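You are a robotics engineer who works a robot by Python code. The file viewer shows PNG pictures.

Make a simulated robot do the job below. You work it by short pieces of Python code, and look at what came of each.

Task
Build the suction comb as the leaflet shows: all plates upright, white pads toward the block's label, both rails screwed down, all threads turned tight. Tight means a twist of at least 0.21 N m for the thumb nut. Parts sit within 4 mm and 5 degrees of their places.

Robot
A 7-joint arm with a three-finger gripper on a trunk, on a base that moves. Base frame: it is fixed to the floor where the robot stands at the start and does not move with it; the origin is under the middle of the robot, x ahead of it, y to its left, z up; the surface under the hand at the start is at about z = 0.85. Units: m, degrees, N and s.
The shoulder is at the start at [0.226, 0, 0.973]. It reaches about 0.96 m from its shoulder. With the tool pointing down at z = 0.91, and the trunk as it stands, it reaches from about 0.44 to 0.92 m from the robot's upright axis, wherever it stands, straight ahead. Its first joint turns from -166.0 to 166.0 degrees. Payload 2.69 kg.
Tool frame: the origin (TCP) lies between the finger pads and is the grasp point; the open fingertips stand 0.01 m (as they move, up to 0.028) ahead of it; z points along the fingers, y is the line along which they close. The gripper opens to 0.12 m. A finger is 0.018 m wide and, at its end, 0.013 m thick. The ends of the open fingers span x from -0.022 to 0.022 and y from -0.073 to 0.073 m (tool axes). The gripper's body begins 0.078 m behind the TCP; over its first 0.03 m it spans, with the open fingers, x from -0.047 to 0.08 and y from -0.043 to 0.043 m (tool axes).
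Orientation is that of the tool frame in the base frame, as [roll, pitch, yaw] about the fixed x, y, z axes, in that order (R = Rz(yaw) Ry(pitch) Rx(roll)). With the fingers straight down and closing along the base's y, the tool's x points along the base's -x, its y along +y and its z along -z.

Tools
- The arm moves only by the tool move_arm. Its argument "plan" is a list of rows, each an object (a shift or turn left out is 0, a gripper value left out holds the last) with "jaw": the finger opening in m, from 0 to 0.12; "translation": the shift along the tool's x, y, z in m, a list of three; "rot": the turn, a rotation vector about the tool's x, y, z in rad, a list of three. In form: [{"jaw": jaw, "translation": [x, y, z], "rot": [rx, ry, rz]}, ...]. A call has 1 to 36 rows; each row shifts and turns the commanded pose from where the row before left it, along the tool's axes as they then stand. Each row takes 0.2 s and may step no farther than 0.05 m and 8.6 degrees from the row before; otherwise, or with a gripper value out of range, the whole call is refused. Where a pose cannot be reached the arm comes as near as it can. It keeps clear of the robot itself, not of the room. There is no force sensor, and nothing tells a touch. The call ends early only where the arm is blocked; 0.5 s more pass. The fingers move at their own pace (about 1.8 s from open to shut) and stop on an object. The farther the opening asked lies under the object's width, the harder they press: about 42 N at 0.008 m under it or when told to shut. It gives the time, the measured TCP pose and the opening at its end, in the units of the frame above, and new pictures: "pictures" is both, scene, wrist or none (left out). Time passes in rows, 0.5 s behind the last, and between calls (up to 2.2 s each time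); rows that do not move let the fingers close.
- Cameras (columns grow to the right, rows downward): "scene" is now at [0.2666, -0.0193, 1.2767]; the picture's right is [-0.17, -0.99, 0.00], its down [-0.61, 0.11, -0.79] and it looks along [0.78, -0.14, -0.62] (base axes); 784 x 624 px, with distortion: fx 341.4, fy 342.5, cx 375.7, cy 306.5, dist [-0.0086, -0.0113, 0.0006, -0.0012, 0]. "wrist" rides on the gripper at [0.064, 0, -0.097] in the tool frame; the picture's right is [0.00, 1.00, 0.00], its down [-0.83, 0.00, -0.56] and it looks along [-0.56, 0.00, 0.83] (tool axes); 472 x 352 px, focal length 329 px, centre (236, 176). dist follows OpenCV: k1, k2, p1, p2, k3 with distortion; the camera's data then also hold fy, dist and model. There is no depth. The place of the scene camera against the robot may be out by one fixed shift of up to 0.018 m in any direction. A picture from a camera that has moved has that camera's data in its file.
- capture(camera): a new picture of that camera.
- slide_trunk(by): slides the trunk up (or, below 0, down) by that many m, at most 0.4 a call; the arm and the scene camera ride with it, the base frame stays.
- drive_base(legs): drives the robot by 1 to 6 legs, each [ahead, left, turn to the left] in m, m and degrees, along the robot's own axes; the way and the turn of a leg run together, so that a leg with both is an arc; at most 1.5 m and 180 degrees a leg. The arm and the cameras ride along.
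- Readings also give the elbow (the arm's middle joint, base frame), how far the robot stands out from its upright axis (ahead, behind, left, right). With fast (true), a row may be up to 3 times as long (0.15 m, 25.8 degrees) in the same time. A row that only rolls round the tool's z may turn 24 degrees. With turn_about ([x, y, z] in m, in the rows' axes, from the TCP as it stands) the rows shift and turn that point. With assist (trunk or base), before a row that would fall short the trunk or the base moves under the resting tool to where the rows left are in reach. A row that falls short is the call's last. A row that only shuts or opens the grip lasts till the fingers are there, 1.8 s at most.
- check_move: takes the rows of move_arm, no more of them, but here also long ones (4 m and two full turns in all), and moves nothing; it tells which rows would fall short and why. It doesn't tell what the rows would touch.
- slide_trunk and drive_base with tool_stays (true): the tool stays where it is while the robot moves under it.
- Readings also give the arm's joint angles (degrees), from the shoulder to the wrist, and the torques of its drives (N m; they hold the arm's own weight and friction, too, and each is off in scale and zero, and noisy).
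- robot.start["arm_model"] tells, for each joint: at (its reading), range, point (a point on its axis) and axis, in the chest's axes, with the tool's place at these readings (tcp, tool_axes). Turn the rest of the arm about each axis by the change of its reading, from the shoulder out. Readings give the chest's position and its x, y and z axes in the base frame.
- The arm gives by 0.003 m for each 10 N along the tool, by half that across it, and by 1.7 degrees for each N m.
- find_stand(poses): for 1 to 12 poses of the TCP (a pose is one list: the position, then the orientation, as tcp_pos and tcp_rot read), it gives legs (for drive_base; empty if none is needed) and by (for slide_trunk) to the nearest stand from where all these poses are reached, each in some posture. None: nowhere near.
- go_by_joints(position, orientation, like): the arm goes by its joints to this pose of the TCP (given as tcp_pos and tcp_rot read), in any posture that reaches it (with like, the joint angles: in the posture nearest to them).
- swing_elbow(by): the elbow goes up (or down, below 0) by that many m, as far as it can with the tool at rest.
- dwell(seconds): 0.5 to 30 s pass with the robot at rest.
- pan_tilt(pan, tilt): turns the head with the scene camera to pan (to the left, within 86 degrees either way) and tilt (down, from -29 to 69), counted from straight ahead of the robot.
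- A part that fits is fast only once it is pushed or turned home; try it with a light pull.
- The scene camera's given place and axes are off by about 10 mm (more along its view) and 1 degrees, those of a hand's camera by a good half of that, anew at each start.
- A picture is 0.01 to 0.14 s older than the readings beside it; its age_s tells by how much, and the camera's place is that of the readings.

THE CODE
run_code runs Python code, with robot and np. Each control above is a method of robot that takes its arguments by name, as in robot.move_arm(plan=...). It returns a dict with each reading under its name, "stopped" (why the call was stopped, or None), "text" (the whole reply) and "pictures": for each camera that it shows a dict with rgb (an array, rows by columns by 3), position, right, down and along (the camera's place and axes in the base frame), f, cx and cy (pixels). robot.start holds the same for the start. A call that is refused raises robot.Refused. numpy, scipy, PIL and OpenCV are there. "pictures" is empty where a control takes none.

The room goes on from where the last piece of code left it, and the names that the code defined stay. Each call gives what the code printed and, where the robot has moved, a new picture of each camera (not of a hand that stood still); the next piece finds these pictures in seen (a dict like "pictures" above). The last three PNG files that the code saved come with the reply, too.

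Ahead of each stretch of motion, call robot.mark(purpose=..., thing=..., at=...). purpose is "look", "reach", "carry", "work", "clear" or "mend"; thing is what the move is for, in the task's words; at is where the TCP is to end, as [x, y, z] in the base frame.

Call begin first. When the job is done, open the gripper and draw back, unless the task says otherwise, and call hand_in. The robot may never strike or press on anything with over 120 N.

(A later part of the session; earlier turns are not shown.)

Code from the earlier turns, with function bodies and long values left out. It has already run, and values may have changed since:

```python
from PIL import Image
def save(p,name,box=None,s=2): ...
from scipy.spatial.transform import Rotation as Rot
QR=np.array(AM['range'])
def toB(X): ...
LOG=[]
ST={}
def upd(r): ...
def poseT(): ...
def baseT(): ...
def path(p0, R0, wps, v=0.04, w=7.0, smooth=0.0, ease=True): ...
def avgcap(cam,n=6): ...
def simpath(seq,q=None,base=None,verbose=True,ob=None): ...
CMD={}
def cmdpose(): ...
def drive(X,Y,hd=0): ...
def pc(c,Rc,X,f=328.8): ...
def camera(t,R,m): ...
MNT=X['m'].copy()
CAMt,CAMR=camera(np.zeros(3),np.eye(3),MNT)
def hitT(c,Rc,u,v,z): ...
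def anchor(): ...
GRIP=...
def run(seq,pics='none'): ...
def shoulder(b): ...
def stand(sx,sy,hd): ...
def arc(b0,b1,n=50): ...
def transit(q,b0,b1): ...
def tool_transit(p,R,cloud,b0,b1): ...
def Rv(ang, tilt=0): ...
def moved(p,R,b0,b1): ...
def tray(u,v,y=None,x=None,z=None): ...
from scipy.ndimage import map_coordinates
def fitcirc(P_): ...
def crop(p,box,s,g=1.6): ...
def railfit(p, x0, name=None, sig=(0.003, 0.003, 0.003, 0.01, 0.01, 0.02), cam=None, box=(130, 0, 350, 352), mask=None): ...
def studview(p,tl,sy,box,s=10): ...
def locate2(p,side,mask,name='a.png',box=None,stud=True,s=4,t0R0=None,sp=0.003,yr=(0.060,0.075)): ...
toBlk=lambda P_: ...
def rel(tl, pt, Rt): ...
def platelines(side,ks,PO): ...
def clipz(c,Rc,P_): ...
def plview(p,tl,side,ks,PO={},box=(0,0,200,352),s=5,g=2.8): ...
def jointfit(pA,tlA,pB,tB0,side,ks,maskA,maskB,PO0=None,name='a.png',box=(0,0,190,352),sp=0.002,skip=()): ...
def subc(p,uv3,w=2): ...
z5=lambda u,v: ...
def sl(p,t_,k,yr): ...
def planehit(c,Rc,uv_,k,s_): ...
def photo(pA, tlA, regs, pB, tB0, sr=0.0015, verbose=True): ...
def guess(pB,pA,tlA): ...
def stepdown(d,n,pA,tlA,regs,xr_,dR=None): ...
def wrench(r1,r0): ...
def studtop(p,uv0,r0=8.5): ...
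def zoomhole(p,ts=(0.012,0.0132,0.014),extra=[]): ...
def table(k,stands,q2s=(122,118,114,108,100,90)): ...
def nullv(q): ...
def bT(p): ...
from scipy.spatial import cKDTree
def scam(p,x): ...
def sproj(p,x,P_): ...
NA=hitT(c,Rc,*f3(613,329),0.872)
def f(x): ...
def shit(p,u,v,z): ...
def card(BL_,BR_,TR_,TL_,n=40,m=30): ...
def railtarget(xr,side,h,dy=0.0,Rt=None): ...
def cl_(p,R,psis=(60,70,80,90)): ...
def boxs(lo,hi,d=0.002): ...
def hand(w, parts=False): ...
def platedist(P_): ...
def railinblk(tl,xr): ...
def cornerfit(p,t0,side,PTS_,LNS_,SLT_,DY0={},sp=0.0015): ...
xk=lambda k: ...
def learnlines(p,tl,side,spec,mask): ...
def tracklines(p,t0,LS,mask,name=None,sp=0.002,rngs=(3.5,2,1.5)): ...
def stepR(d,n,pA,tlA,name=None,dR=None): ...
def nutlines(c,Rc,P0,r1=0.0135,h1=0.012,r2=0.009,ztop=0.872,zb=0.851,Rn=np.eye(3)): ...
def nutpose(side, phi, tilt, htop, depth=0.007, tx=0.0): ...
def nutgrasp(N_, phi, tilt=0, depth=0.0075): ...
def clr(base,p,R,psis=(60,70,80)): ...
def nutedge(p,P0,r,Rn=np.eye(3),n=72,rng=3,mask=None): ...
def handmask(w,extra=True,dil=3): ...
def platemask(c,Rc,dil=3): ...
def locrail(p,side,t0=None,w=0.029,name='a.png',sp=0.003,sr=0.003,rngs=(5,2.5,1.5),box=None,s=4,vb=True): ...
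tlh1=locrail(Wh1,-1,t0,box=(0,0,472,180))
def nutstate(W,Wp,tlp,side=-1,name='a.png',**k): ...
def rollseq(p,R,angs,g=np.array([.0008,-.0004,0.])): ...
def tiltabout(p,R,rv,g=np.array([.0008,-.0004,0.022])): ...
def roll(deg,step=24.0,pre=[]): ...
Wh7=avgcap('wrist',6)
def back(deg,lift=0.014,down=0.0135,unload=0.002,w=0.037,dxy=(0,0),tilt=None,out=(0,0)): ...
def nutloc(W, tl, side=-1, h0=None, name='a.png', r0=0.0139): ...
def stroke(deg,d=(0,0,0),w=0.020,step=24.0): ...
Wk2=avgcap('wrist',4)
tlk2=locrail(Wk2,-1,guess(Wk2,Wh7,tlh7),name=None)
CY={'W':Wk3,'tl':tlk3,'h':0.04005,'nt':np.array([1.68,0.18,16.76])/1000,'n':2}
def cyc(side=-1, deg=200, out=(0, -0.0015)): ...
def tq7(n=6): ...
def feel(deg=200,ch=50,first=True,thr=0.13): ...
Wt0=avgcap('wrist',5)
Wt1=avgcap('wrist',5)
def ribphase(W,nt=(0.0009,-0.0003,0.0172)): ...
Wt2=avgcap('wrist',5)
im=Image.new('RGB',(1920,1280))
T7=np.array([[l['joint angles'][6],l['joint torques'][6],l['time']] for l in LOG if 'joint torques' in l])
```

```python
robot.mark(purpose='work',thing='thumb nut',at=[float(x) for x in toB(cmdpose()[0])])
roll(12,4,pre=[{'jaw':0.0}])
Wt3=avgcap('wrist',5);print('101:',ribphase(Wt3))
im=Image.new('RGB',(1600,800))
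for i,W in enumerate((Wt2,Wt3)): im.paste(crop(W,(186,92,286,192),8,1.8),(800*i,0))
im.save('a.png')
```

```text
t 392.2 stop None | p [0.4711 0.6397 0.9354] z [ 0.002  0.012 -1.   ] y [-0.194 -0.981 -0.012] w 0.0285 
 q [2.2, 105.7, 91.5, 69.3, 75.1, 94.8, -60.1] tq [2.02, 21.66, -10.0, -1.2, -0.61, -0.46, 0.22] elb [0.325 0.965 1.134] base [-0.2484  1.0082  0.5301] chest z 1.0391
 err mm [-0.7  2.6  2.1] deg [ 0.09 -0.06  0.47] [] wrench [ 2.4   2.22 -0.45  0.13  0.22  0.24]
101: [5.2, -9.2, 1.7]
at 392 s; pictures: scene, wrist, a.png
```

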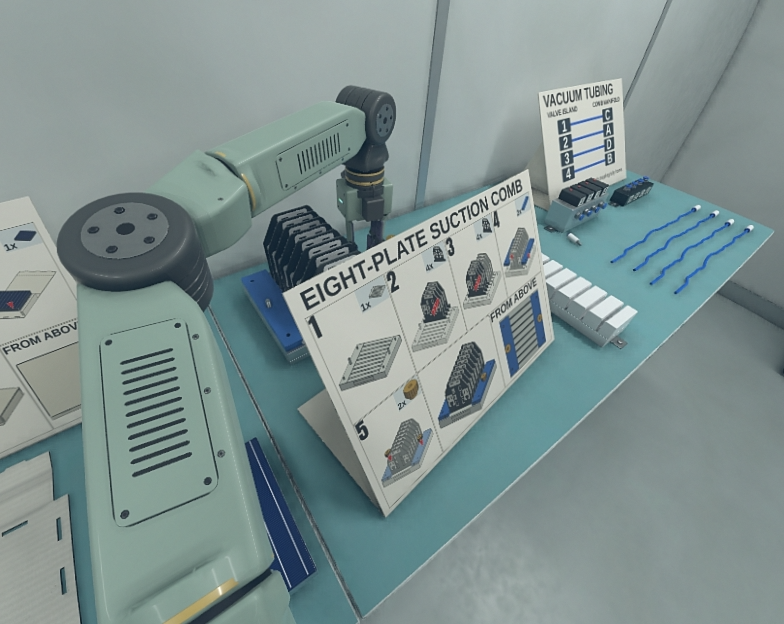

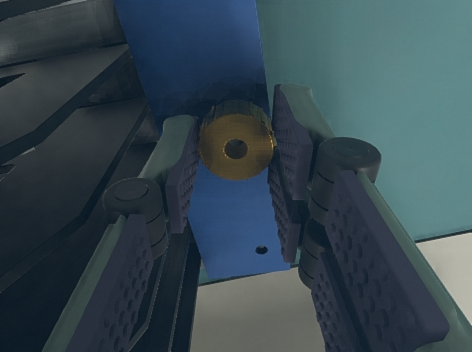

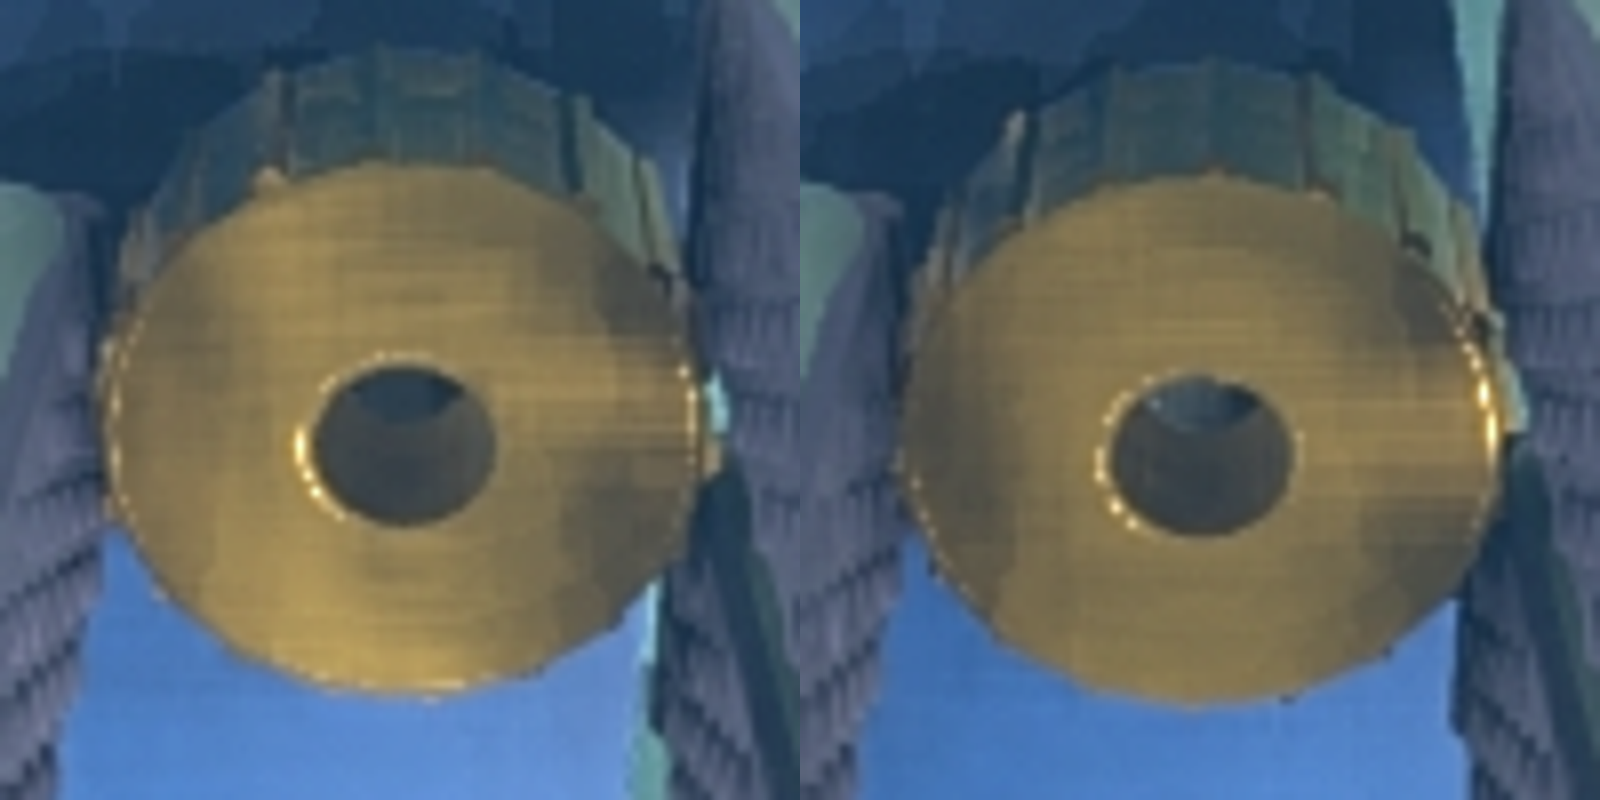

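```python
v=[]
for i in range(5):
    r=upd(robot.dwell(seconds=0.5));p,R=poseT();v.append((r['time'],r['joint torques'][6],r['joint angles'][6],round(np.degrees(Rot.from_matrix(R@CMD['R'].T).as_rotvec())[2],2)))
print(v)
Wt4=avgcap('wrist',5);print(ribphase(Wt4))
```

```text
[(392.7, 0.19, -60.0, np.float64(0.27)), (393.2, 0.21, -60.0, np.float64(0.27)), (393.7, 0.16, -59.9, np.float64(0.17)), (394.2, 0.13, -59.9, np.float64(0.17)), (394.8, 0.13, -59.9, np.float64(0.17))]
[2.0, -8.9, 2.1]
at 395 s; pictures: scene, wrist
```

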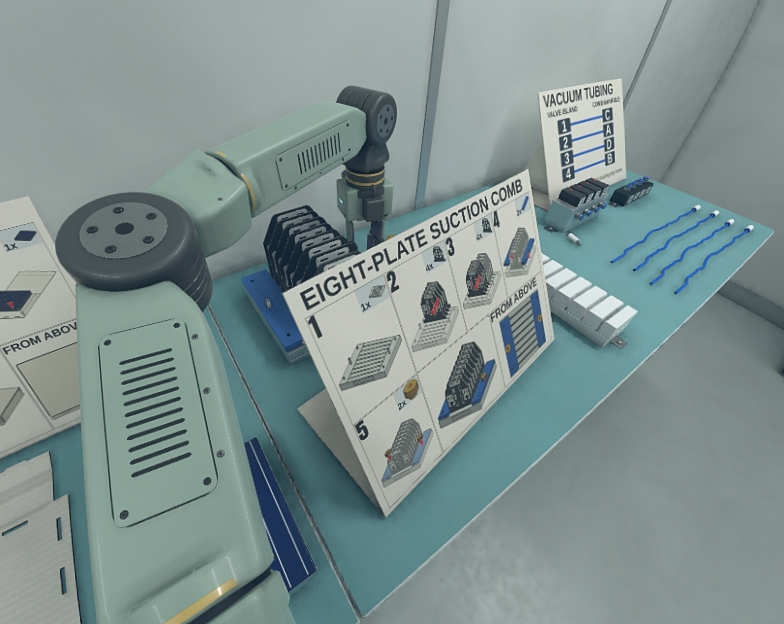

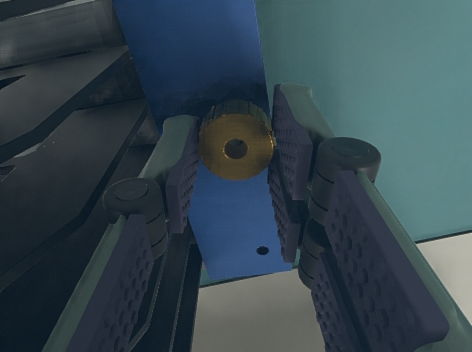

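```python
robot.mark(purpose='work',thing='thumb nut',at=[float(x) for x in toB(cmdpose()[0])])
roll(40,20)
Wt5=avgcap('wrist',6);print('141:',ribphase(Wt5))
im=Image.new('RGB',(1600,800))
for i,W in enumerate((Wt4,Wt5)): im.paste(crop(W,(186,92,286,192),8,1.8),(800*i,0))
im.save('a.png')
```

```text
t 395.6 stop None | p [0.4709 0.6395 0.9358] z [ 0.006  0.007 -1.   ] y [-0.778 -0.628 -0.009] w 0.0285 
 q [1.9, 104.3, 89.2, 69.8, 77.3, 95.9, -20.7] tq [2.52, 21.08, -10.01, -0.57, -0.96, 0.36, 0.16] elb [0.325 0.965 1.128] base [-0.2483  1.0081  0.5301] chest z 1.039
 err mm [-1.   2.5  2.5] deg [-0.21 -0.25  0.56] [] wrench [ 2.86  3.05 -0.93 -0.69 -0.31  0.17]
141: [4.9, 4.7, 6.1]
at 396 s; pictures: scene, wrist, a.png
```

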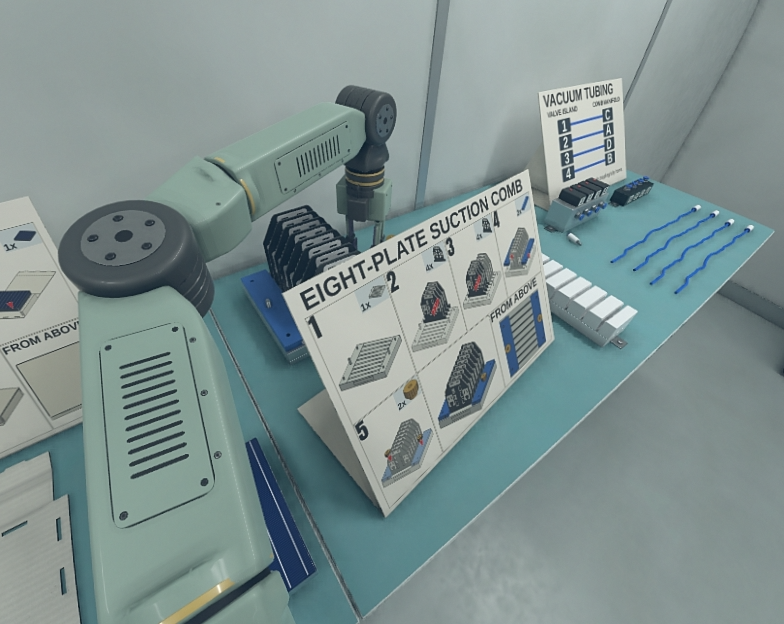

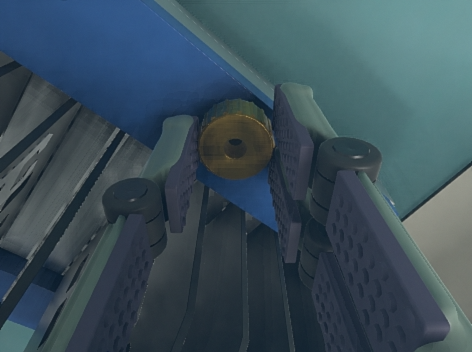

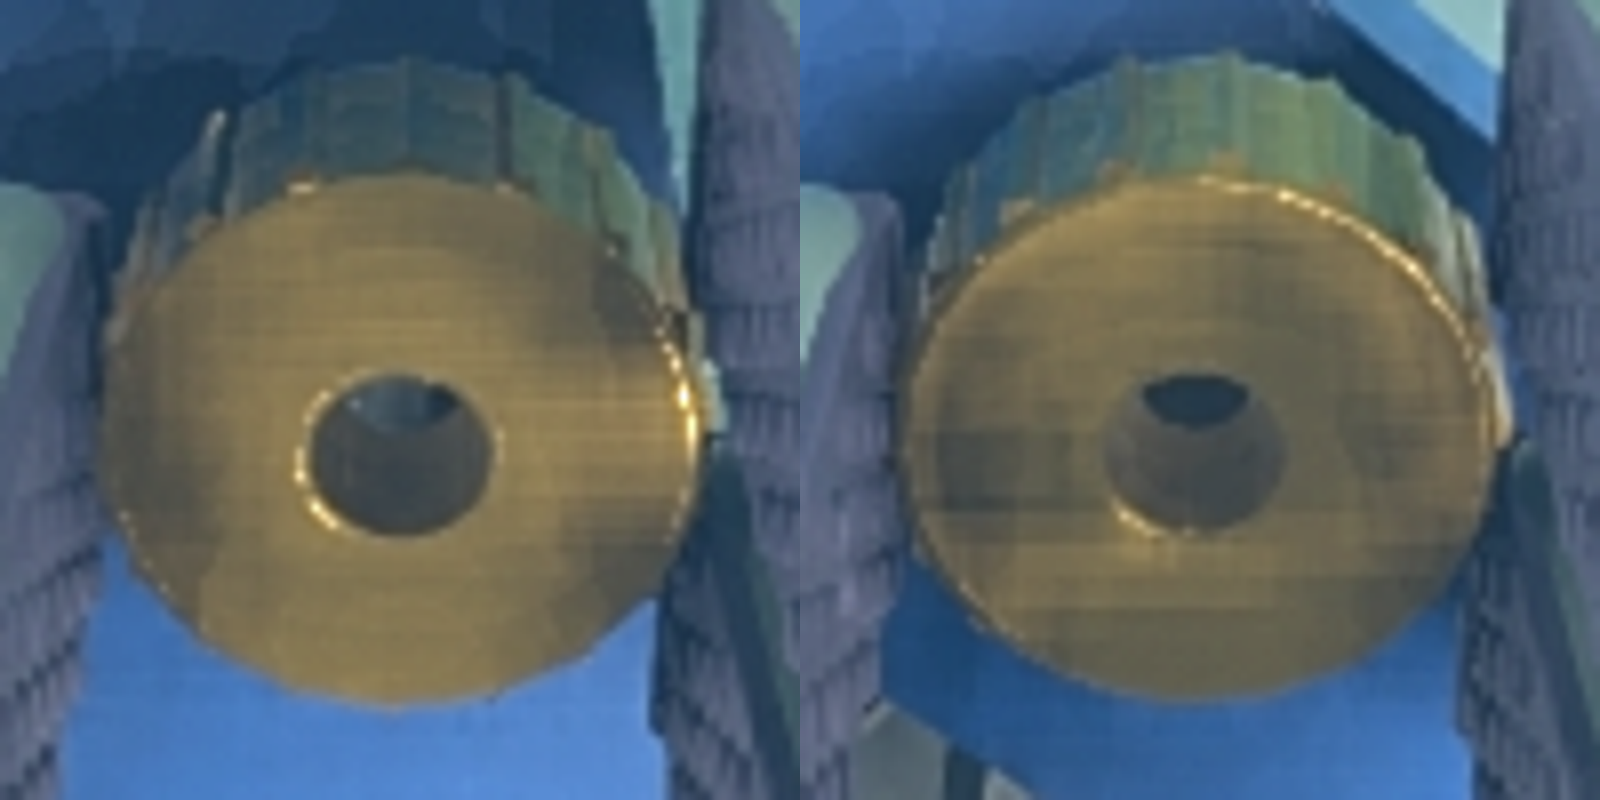

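```python
robot.mark(purpose='work',thing='thumb nut',at=[float(x) for x in toB(cmdpose()[0])])
roll(1.0,0.5)
Wt6=avgcap('wrist',6);print('142:',ribphase(Wt6))
```

```text
t 396.2 stop None | p [0.4711 0.6393 0.9357] z [ 0.     0.014 -1.   ] y [-0.79  -0.613 -0.009] w 0.0285 
 q [2.3, 104.2, 89.3, 69.1, 77.2, 96.4, -19.4] tq [2.3, 20.24, -9.59, -0.81, -0.8, -0.33, 0.23] elb [0.325 0.965 1.128] base [-0.2484  1.0082  0.5301] chest z 1.0391
 err mm [-0.7  2.3  2.4] deg [0.18 0.04 0.46] [] wrench [ 1.49  3.49  1.4  -0.19 -0.25  0.25]
142: [4.1, 4.4, 5.1]
at 396 s; pictures: scene, wrist
```

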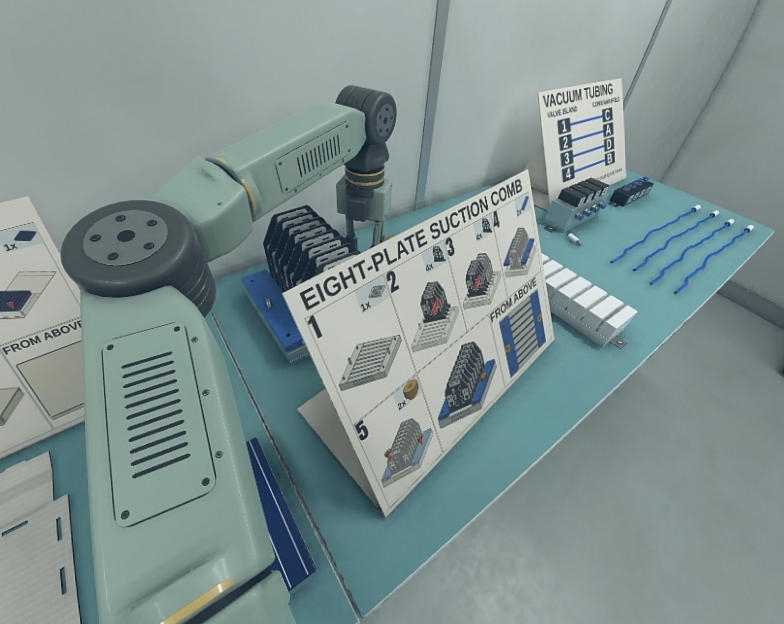

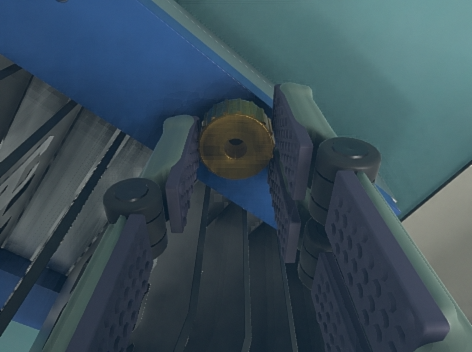

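```python
tlt=locrail(Wt6,-1,guess(Wt6,Wk2,tlk2),name='a.png',s=3);print(toBlk(tlt[0]),tlt[1][:,2].round(4))
for dz in (0,-0.005,-0.008):
  for w in (0.0285,0.037):
    Hp=hand(w,True)
    print(dz,w,{k:[round(float(platedist(Hp[k]@s[1].T+s[0]).min())*1000) for s in rollseq(tlt[0]+[0,0,dz],tlt[1],np.arange(0,61,15))] for k in ('T','F2','palm','box')})
```

```text
locrail d [-0.01 -1.99  1.49] [-0.   -0.06  0.03] sd [3.   0.18 0.29 0.17 0.16 0.11] [(50, -0.0), (40, 0.02)] 0
[[-0.0011 -0.1002  0.0545]] [-0.0018  0.0164 -0.9999]
0 0.0285 {'T': [12, 17, 24, 30, 34], 'F2': [31, 25, 19, 13, 8], 'palm': [16, 22, 28, 29, 22], 'box': [21, 22, 23, 24, 21]}
0 0.037 {'T': [11, 14, 23, 31, 36], 'F2': [33, 26, 20, 11, 5], 'palm': [16, 22, 28, 29, 22], 'box': [21, 22, 23, 24, 21]}
-0.005 0.0285 {'T': [12, 17, 24, 30, 34], 'F2': [31, 25, 19, 13, 8], 'palm': [13, 19, 25, 27, 19], 'box': [19, 20, 20, 21, 18]}
-0.005 0.037 {'T': [11, 14, 23, 31, 36], 'F2': [33, 26, 20, 11, 5], 'palm': [13, 19, 25, 27, 19], 'box': [19, 20, 20, 21, 18]}
-0.008 0.0285 {'T': [12, 17, 24, 30, 34], 'F2': [31, 25, 19, 13, 8], 'palm': [12, 18, 24, 25, 18], 'box': [17, 18, 19, 20, 17]}
-0.008 0.037 {'T': [11, 14, 23, 31, 36], 'F2': [33, 26, 20, 11, 5], 'palm': [12, 18, 24, 25, 18], 'box': [17, 18, 19, 20, 17]}
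at 396 s; pictures: a.png
```

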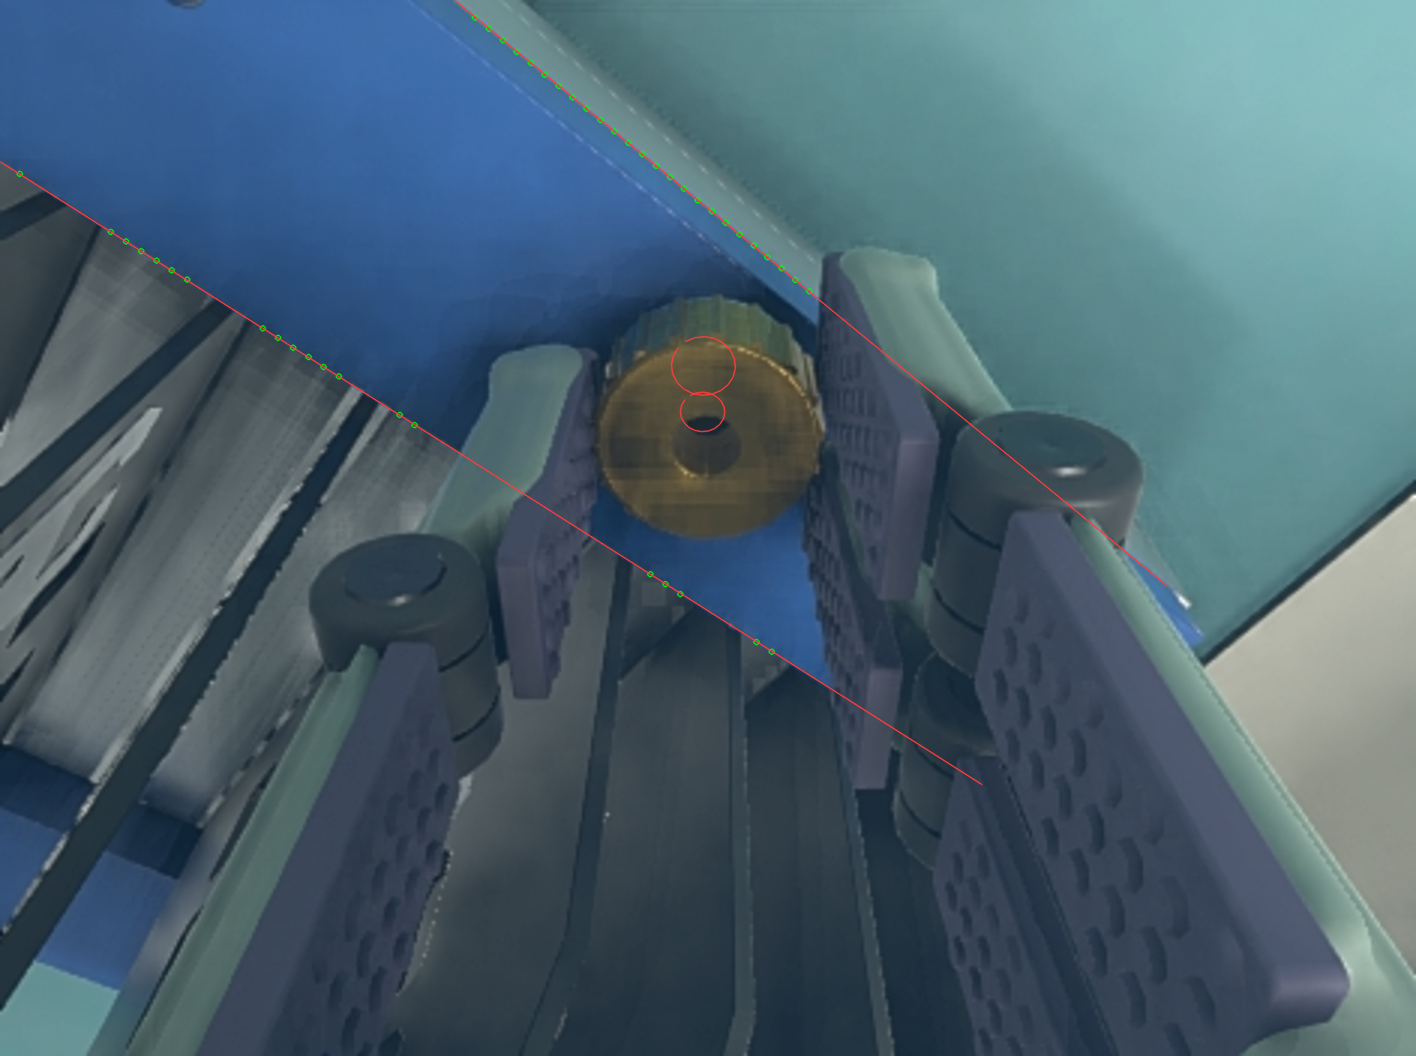

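```python
p0,R0=cmdpose();p1=p0+R0[:,2]*0.008
robot.mark(purpose='work',thing='thumb nut',at=[float(x) for x in toB(p1)])
CMD['p']=p1
roll(2.0,1.0,pre=[{'jaw':0.036},{'translation':[0.,0.,0.004]},{'translation':[0.,0.,0.004]},{'translation':[0.,0.,0.]},{'jaw':0.0}])
Wt7=avgcap('wrist',6);print('deep:',ribphase(Wt7,(0.0009,-0.0003,0.0092)))
save(Wt7,'a.png',box=(150,80,330,230),s=6)
```

```text
t 398.8 stop None | p [0.4714 0.6394 0.9279] z [-0.004  0.014 -1.   ] y [-0.81  -0.587 -0.005] w 0.0285 
 q [2.1, 103.5, 89.6, 69.7, 77.6, 95.9, -17.8] tq [2.05, 19.89, -9.77, -1.22, -0.24, -0.79, 0.22] elb [0.329 0.963 1.12 ] base [-0.2483  1.0082  0.6301] chest z 1.0391
 err mm [-0.4  2.3  2.6] deg [0.23 0.3  0.56] [] wrench [-0.43  4.44  2.19 -0.12 -0.06  0.24]
deep: [1.7, 3.8, 0.9]
at 399 s; pictures: scene, wrist, a.png
```

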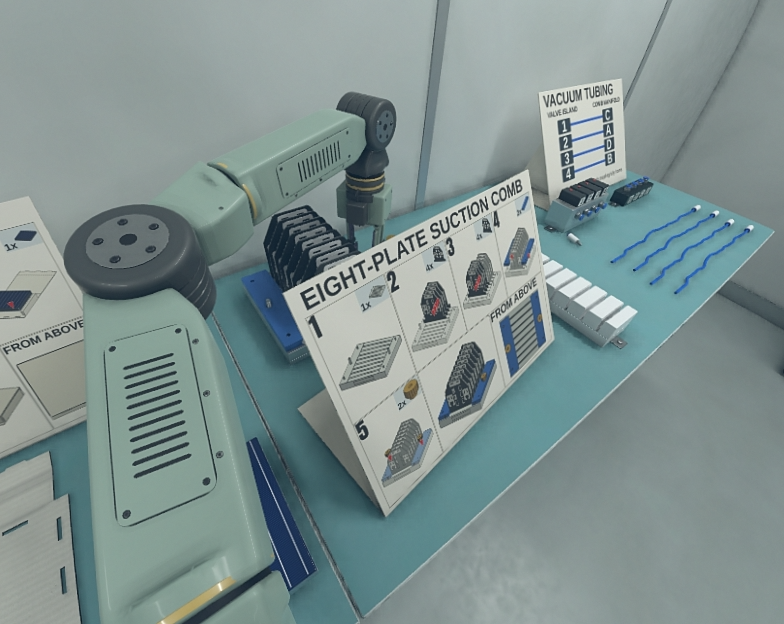

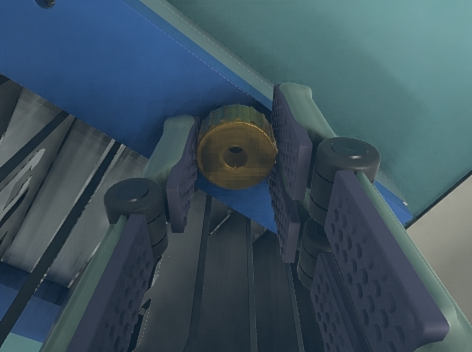

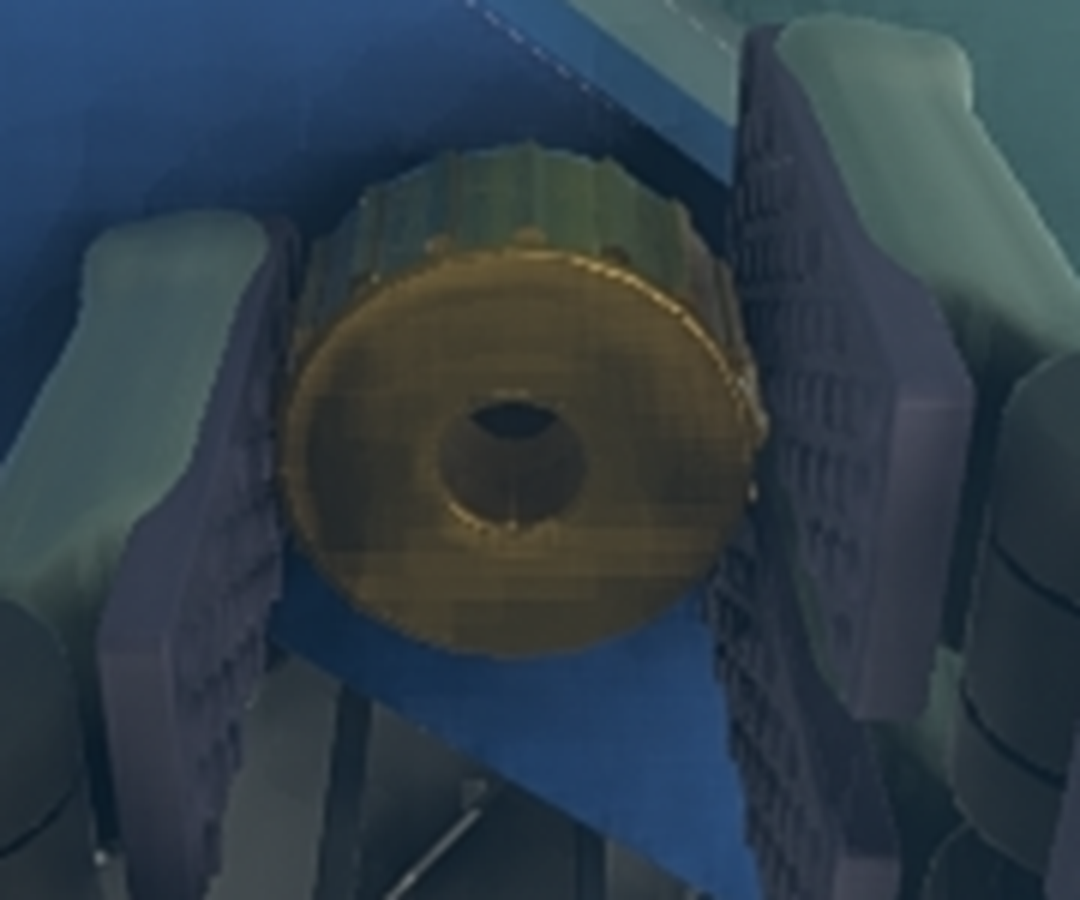

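```python
robot.mark(purpose='work',thing='thumb nut',at=[float(x) for x in toB(cmdpose()[0])])
roll(40,20)
Wt8=avgcap('wrist',6);print('184:',ribphase(Wt8,(0.0009,-0.0003,0.0092)))
im=Image.new('RGB',(1600,800))
for i,W in enumerate((Wt7,Wt8)): im.paste(crop(W,(186,96,286,196),8,1.8),(800*i,0))
im.save('a.png')
```

```text
t 399.7 stop None | p [0.4723 0.6396 0.9281] z [ 0.006  0.012 -1.   ] y [-0.997  0.071 -0.005] w 0.0285 
 q [1.9, 102.4, 87.8, 70.1, 79.6, 96.7, 21.9] tq [1.58, 20.74, -10.49, 0.18, -1.0, -0.01, 0.27] elb [0.329 0.965 1.118] base [-0.2482  1.0082  0.5301] chest z 1.039
 err mm [0.5 2.5 2.8] deg [ 0.08 -0.28  0.56] [] wrench [ 5.69 -1.27  0.99  0.73  0.41  0.3 ]
184: [5.9, -7.6, 6.3]
at 400 s; pictures: scene, wrist, a.png
```

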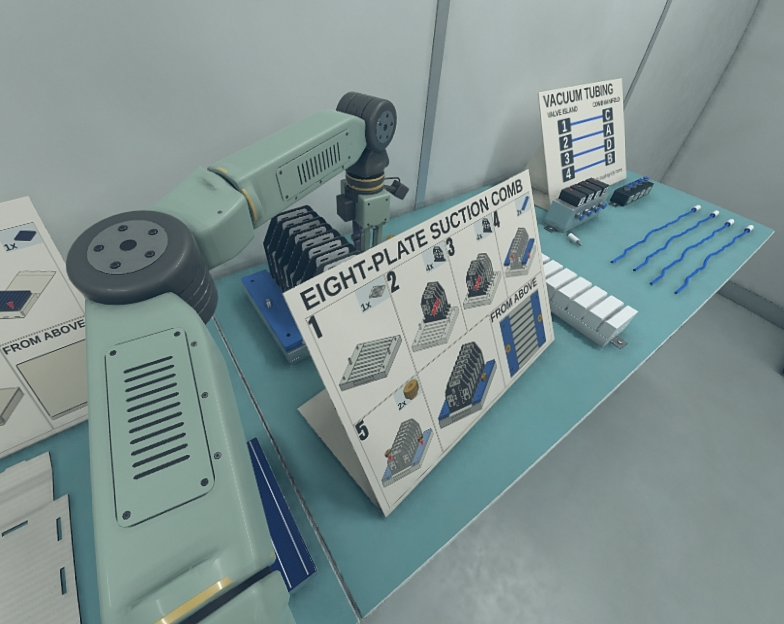

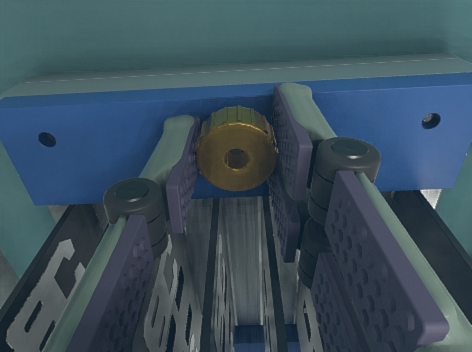

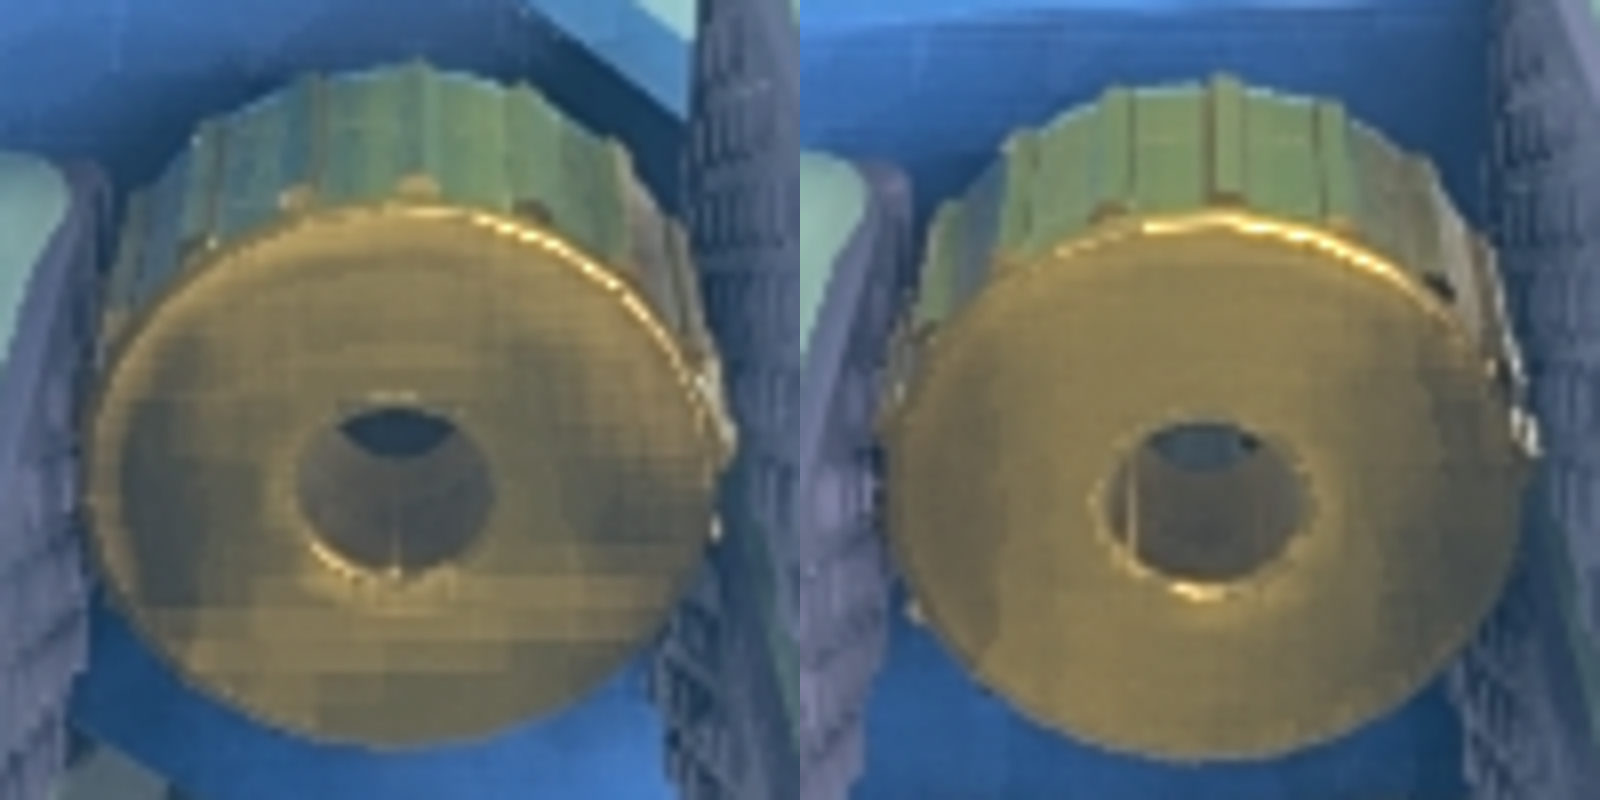

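```python
tlt8=locrail(Wt8,-1,guess(Wt8,Wk2,tlk2),name=None);print(toBlk(tlt8[0]));nutloc(Wt8,tlt8,h0=0.0362,name=None)
p0,R0=cmdpose();off=tlt8[0]-p0;print('off',off)
phi0=np.degrees(np.arctan2(R0[1,1],R0[0,1]));phi0=phi0-360 if phi0>0 else phi0;print(phi0)
pe=np.array([0.487,0.93,1.15])
wps=[(p0+[0,-0.001,0.032],R0),(np.array([0.470,0.635,1.01]),Rv(phi0+9)),(np.array([0.467,0.641,1.058]),Rv(phi0+19)),(np.array([0.468,0.70,1.092]),Rv(phi0+35)),(np.array([0.485,0.84,1.14]),Rv(phi0+70)),(pe,Rv(phi0+92))]
seq=path(p0,R0,wps,v=0.04,w=8.0,smooth=0.8);seq=[(s[0],s[1],0.042 if i>1 else None) for i,s in enumerate(seq)]
q,mc,me=simpath(seq)
H=hand(0.040);print([round(float(platedist(H@s[1].T+s[0]+off).min()),3) for s in seq])
for sx,sy in ((-0.035,0.055),(-0.03,0.05),(-0.025,0.05),(-0.025,0.04),(-0.03,0.035),(-0.035,0.04),(-0.045,0.05)):
    bb=stand(sx,sy,21);print(sx,sy,np.round(bb,3),[(t,round(float(clr(bb,*nutgrasp(NA,0,-t))[0]),3)) for t in (8,10,12,14)],transit(q,baseT(),bb).round(3))
```

```text
locrail d [-0.47 -1.06 -0.24] [ 0.13 -0.05 -0.19] sd [0.19 0.1  0.07 0.15 0.1  0.06] [(149, -0.27), (31, 0.19), (14, -0.05), (23, 0.07)] 2
[[-0.0001 -0.0993  0.0455]]
nut top h mm 35.89 off [-0.02 -0.02] D 28.82 in tool [0.49 0.24 9.58]
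off [-0.0007  0.0017  0.0025]
-184.6295348336318
0 [0.472 0.637 0.944] [  3. 103.  87.  68.  79.  98.  23.] err 0.0000 E [0.324 0.96  1.122] [0.042 0.056 0.053 0.137]
1 [0.471 0.636 0.983] [  4. 106.  86.  65.  77. 101.  20.] err 0.0000 E [0.318 0.954 1.14 ] [0.036 0.049 0.05  0.14 ]
2 [0.469 0.637 1.021] [  5. 109.  85.  61.  75. 104.  15.] err 0.0000 E [0.311 0.948 1.159] [0.033 0.043 0.05  0.149]
3 [0.468 0.646 1.053] [  5. 112.  84.  59.  73. 106.   8.] err 0.0000 E [0.305 0.95  1.175] [0.039 0.045 0.057 0.163]
4 [0.467 0.669 1.074] [  2. 114.  83.  61.  72. 108.   1.] err 0.0000 E [0.302 0.968 1.187] [0.057 0.062 0.074 0.176]
5 [0.469 0.698 1.089] [ -3. 116.  81.  64.  70. 108.  -5.] err 0.0000 E [0.3   0.993 1.197] [0.078 0.085 0.093 0.189]
6 [0.471 0.728 1.102] [ -7. 117.  80.  66.  68. 109. -12.] err 0.0000 E [0.296 1.017 1.205] [0.098 0.108 0.112 0.201]
7 [0.475 0.759 1.112] [-11. 118.  79.  67.  67. 109. -17.] err 0.0000 E [0.291 1.04  1.212] [0.117 0.13  0.13  0.214]
8 [0.479 0.79  1.123] [-15. 119.  78.  68.  65. 110. -23.] err 0.0000 E [0.284 1.062 1.218] [0.134 0.151 0.148 0.226]
9 [0.483 0.82  1.133] [-19. 120.  78.  69.  64. 111. -28.] err 0.0000 E [0.276 1.082 1.225] [0.15  0.17  0.165 0.238]
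10 [0.485 0.851 1.141] [-23. 121.  77.  70.  63. 111. -33.] err 0.0000 E [0.267 1.102 1.23 ] [0.164 0.191 0.182 0.248]
11 [0.486 0.883 1.145] [-28. 122.  77.  71.  62. 111. -38.] err 0.0000 E [0.257 1.124 1.234] [0.178 0.211 0.199 0.231]
12 [0.487 0.914 1.148] [-32. 123.  76.  72.  61. 111. -42.] err 0.0000 E [0.246 1.143 1.237] [0.187 0.231 0.215 0.215]
13 [0.487 0.93  1.15 ] [-34. 123.  76.  73.  61. 111. -45.] err 0.0000 E [0.24  1.152 1.238] [0.19  0.24  0.223 0.207]
[0.014, 0.017, 0.033, 0.043, 0.038, 0.054, 0.066, 0.076, 0.087, 0.097, 0.105, 0.119, 0.149, 0.165]
-0.035 0.055 [-0.245 -0.025 21.   ] [(8, 0.064), (10, 0.056), (12, 0.052), (14, 0.05)] [0.083 0.059 0.089 0.185]
-0.03 0.05 [-0.24 -0.03 21.  ] [(8, 0.062), (10, 0.056), (12, 0.052), (14, 0.051)] [0.082 0.058 0.088 0.18 ]
-0.025 0.05 [-0.235 -0.03  21.   ] [(8, 0.053), (10, 0.049), (12, 0.047), (14, 0.046)] [0.081 0.058 0.087 0.177]
-0.025 0.04 [-0.235 -0.04  21.   ] [(8, 0.072), (10, 0.063), (12, 0.058), (14, 0.056)] [0.081 0.057 0.087 0.174]
-0.03 0.035 [-0.24  -0.045 21.   ] [(8, -1.0), (10, 0.085), (12, 0.072), (14, 0.067)] [0.082 0.058 0.088 0.176]
-0.035 0.04 [-0.245 -0.04  21.   ] [(8, -1.0), (10, -1.0), (12, 0.073), (14, 0.067)] [0.083 0.059 0.089 0.181]
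-0.045 0.05 [-0.255 -0.03  21.   ] [(8, -1.0), (10, -1.0), (12, 0.076), (14, 0.069)] [0.085 0.061 0.09  0.19 ]
at 400 s; pictures: none, as the robot has not moved
```

```python
robot.mark(purpose='clear',thing='thumb nut',at=[float(x) for x in toB(pe)])
run([(p0,R0,0.037)]+seq)
Wx=avgcap('wrist',4);save(Wx,'w.png',s=3)
BR=stand(-0.033,0.048,21);print(transit(ST['q'],baseT(),BR).round(3),tool_transit(*cmdpose(),GRIP,baseT(),BR))
```

```text
t 403.4 stop None | p [0.488  0.9305 1.154 ] z [ 0.002 -0.002 -1.   ] y [-0.043 -0.999  0.002] w 0.0418 
 q [-34.3, 122.9, 75.3, 72.2, 61.0, 111.5, -44.9] tq [0.37, 17.15, -7.93, -3.93, 0.0, 0.17, 0.02] elb [0.243 1.154 1.242] base [-0.2484  1.0082  0.5301] chest z 1.038
 err mm [1.  0.5 4. ] deg [-0.1  -0.1   0.16] rows 15 []
[0.083 0.059 0.089 0.187] 0.11324237529637449
at 403 s; pictures: scene, wrist, w.png
```

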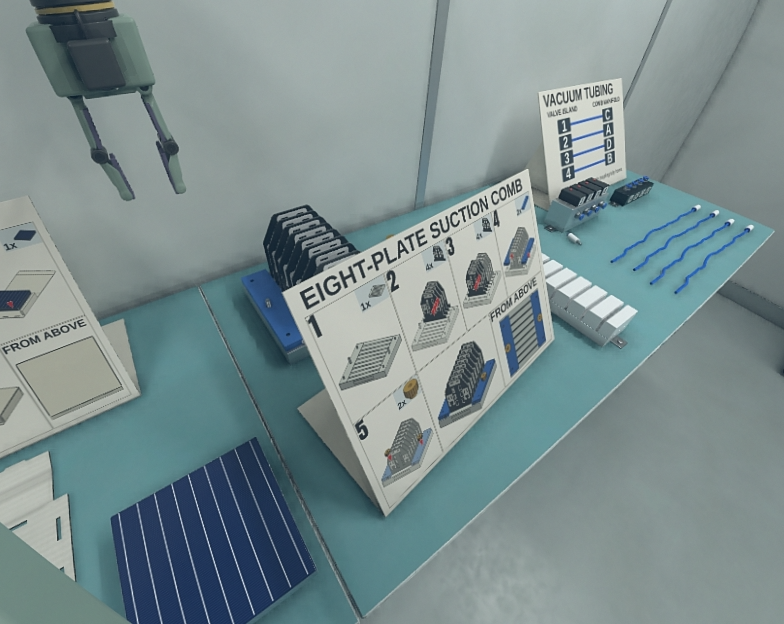

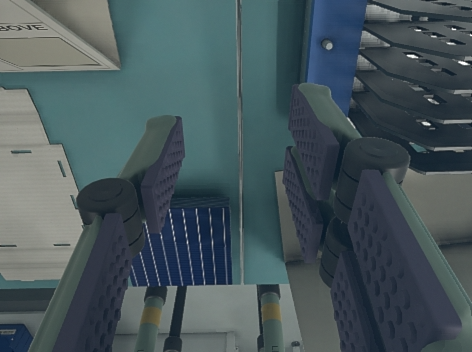

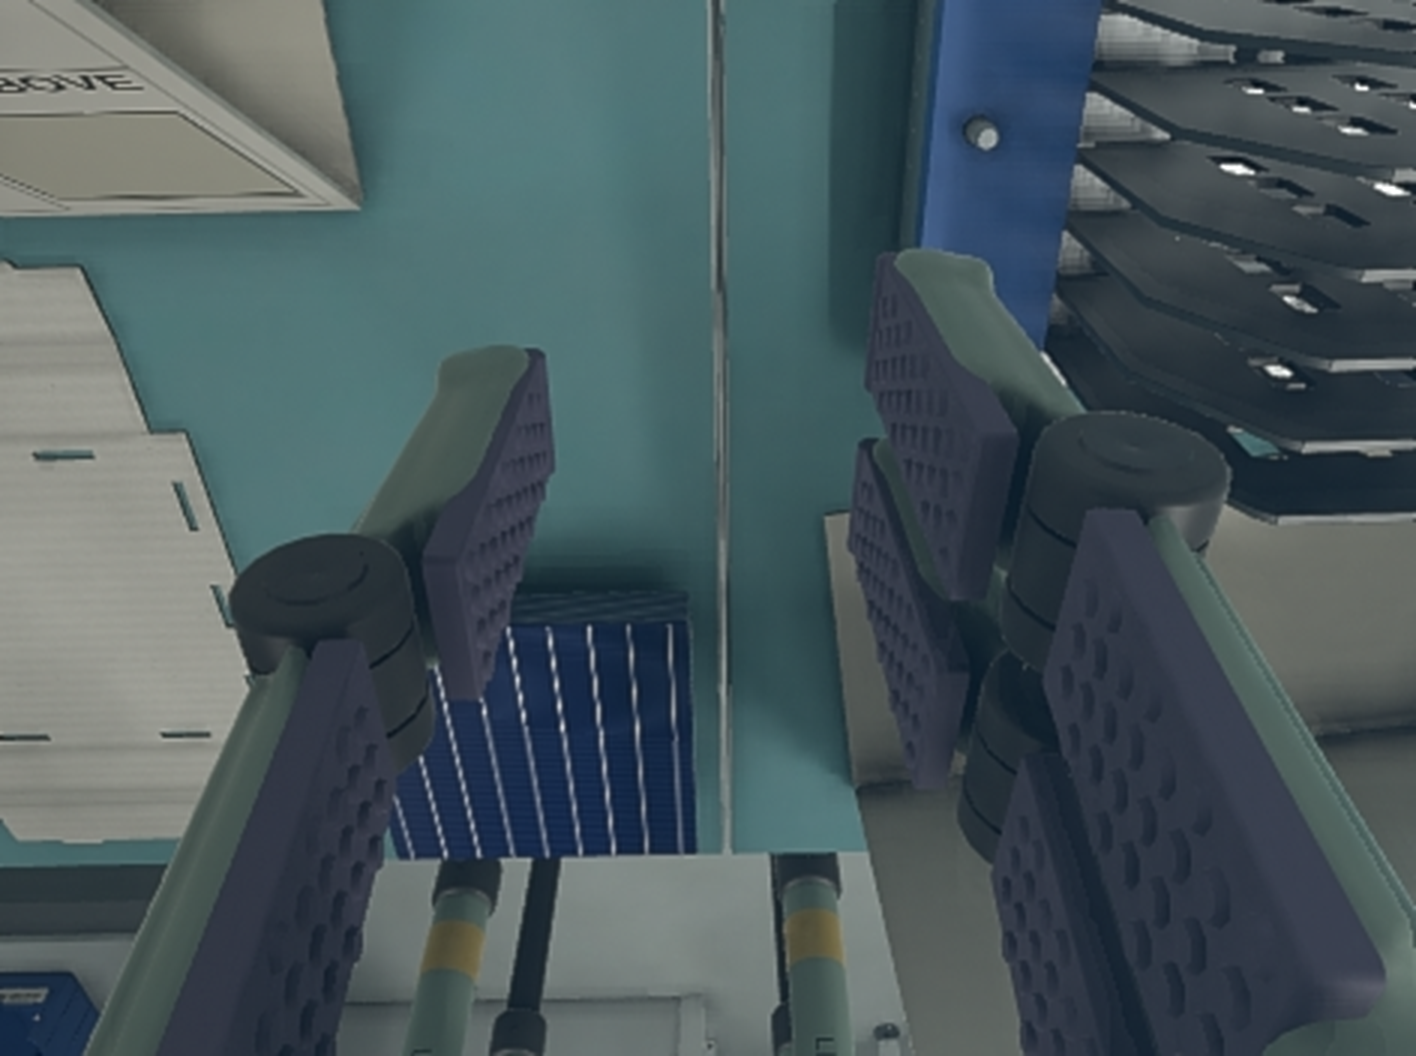

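```python
print(np.round(arc(baseT(),BR,6),3))
pe2,Re2=moved(*cmdpose(),baseT(),BR)
robot.mark(purpose='reach',thing='thumb nut',at=[float(x) for x in toB(pe2)])
drive(*BR);anchor();print(cmdpose());print(shoulder(baseT()))
b=baseT()
for t in (0,2,4,6,8,10,12,14):
    c_,q_=clr(b,*nutgrasp(NA,0,-t));print(t,round(float(c_),3),None if q_ is None else q_.round(0))
Sr=avgcap('scene',4)
```

```text
[[-0.248  1.008  0.53 ]
 [-0.277  0.801  4.624]
 [-0.291  0.592  8.718]
 [-0.29   0.383 12.812]
 [-0.274  0.174 16.906]
 [-0.243 -0.032 21.   ]]
t 411.6 stop None | p [0.4591 0.1602 1.153 ] z [-0.001  0.002 -1.   ] y [ 0.291 -0.957 -0.002] w 0.0418 
 q [-34.2, 122.9, 75.4, 72.2, 61.0, 111.5, -44.9] tq [0.09, 16.64, -8.15, -3.62, -0.1, 0.11, 0.0] elb [0.152 0.285 1.241] base [-0.2592 -0.0156 20.2301] chest z 1.0382
[]
 err mm [-0.4  1.5  3. ] deg [ 0.1   0.03 -0.14]
(array([0.4585, 0.1604, 1.1529]), array([[ 0.9567,  0.2911, -0.    ],
       [ 0.2911, -0.9567,  0.0015],
       [ 0.0004, -0.0014, -1.    ]]))
[-0.0485  0.062 ]
0 -1.0 None
2 -1.0 None
4 -1.0 None
6 -1.0 None
8 -1.0 None
10 0.074 [ -11.   96.  -70.    5. -102.   92.  -53.]
12 0.062 [-25. 101. 108.  26.  80.  88. -69.]
14 0.058 [-27. 102. 108.  31.  82.  87. -72.]
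at 412 s; pictures: scene, wrist
```

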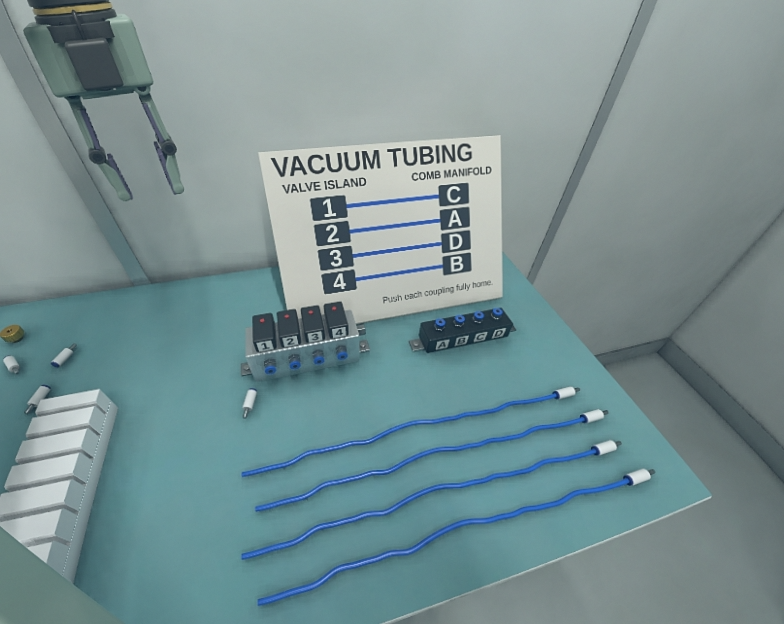

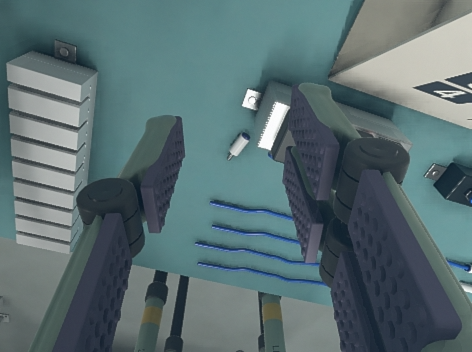

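```python
c,Rc=camera(*tlh1,MNT)
CPL=[[hitT(c,Rc,*u,0.858) for u in pr] for pr in (((222,256),(266,232)),((145,287),(186,294)),((224,292),(266,304)))]
print(np.round(CPL,3))
CP=np.vstack([np.linspace(a,b_,15) for a,b_ in CPL]);KC=cKDTree(CP) if 'cKDTree' in globals() else __import__('scipy.spatial').spatial.cKDTree(CP)
print(QR.T)
for phi in (0,-15,-30,-45,-60):
    row=[]
    for t in (6,8,10,12,14):
        p,R=nutgrasp(NA,phi,-t,0.009);c_,q_=clr(b,p,R)
        row.append('t%d: %3.0f q4 %s cp %2.0f'%(t,c_*1000,'--' if q_ is None else '%2.0f'%q_[3],1000*(KC.query(hand(0.042)@R.T+p)[0].min()-0.007)))
    print(phi,' | '.join(row))
```

```text
[[[0.459 0.468 0.858]
  [0.499 0.498 0.858]]

 [[0.381 0.423 0.858]
  [0.422 0.412 0.858]]

 [[0.461 0.415 0.858]
  [0.504 0.396 0.858]]]
[[-164.  -66. -147.    2. -164. -115. -172.]
 [ 164.  124.  147.  147.  164.  115.  172.]]
0 t6: -1000 q4 -- cp 10 | t8: -1000 q4 -- cp 10 | t10:  73 q4  5 cp 10 | t12:  62 q4 26 cp 10 | t14:  58 q4 31 cp  9
-15 t6: -1000 q4 -- cp 10 | t8:  55 q4 22 cp 10 | t10:  44 q4 30 cp 10 | t12:  39 q4 36 cp 10 | t14:  36 q4 40 cp 10
-30 t6:  63 q4  9 cp 16 | t8:  38 q4 29 cp 16 | t10:  29 q4 36 cp 16 | t12:  23 q4 41 cp 17 | t14:  19 q4 46 cp 17
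-45 t6:  45 q4  2 cp 25 | t8:  27 q4 31 cp 25 | t10:  17 q4 38 cp 25 | t12:  11 q4 44 cp 25 | t14:   6 q4 48 cp 25
-60 t6:  39 q4 21 cp 31 | t8:  20 q4 32 cp 31 | t10:   9 q4 38 cp 32 | t12:   1 q4 44 cp 32 | t14:  -5 q4 49 cp 31
at 412 s; pictures: none, as the robot has not moved
```

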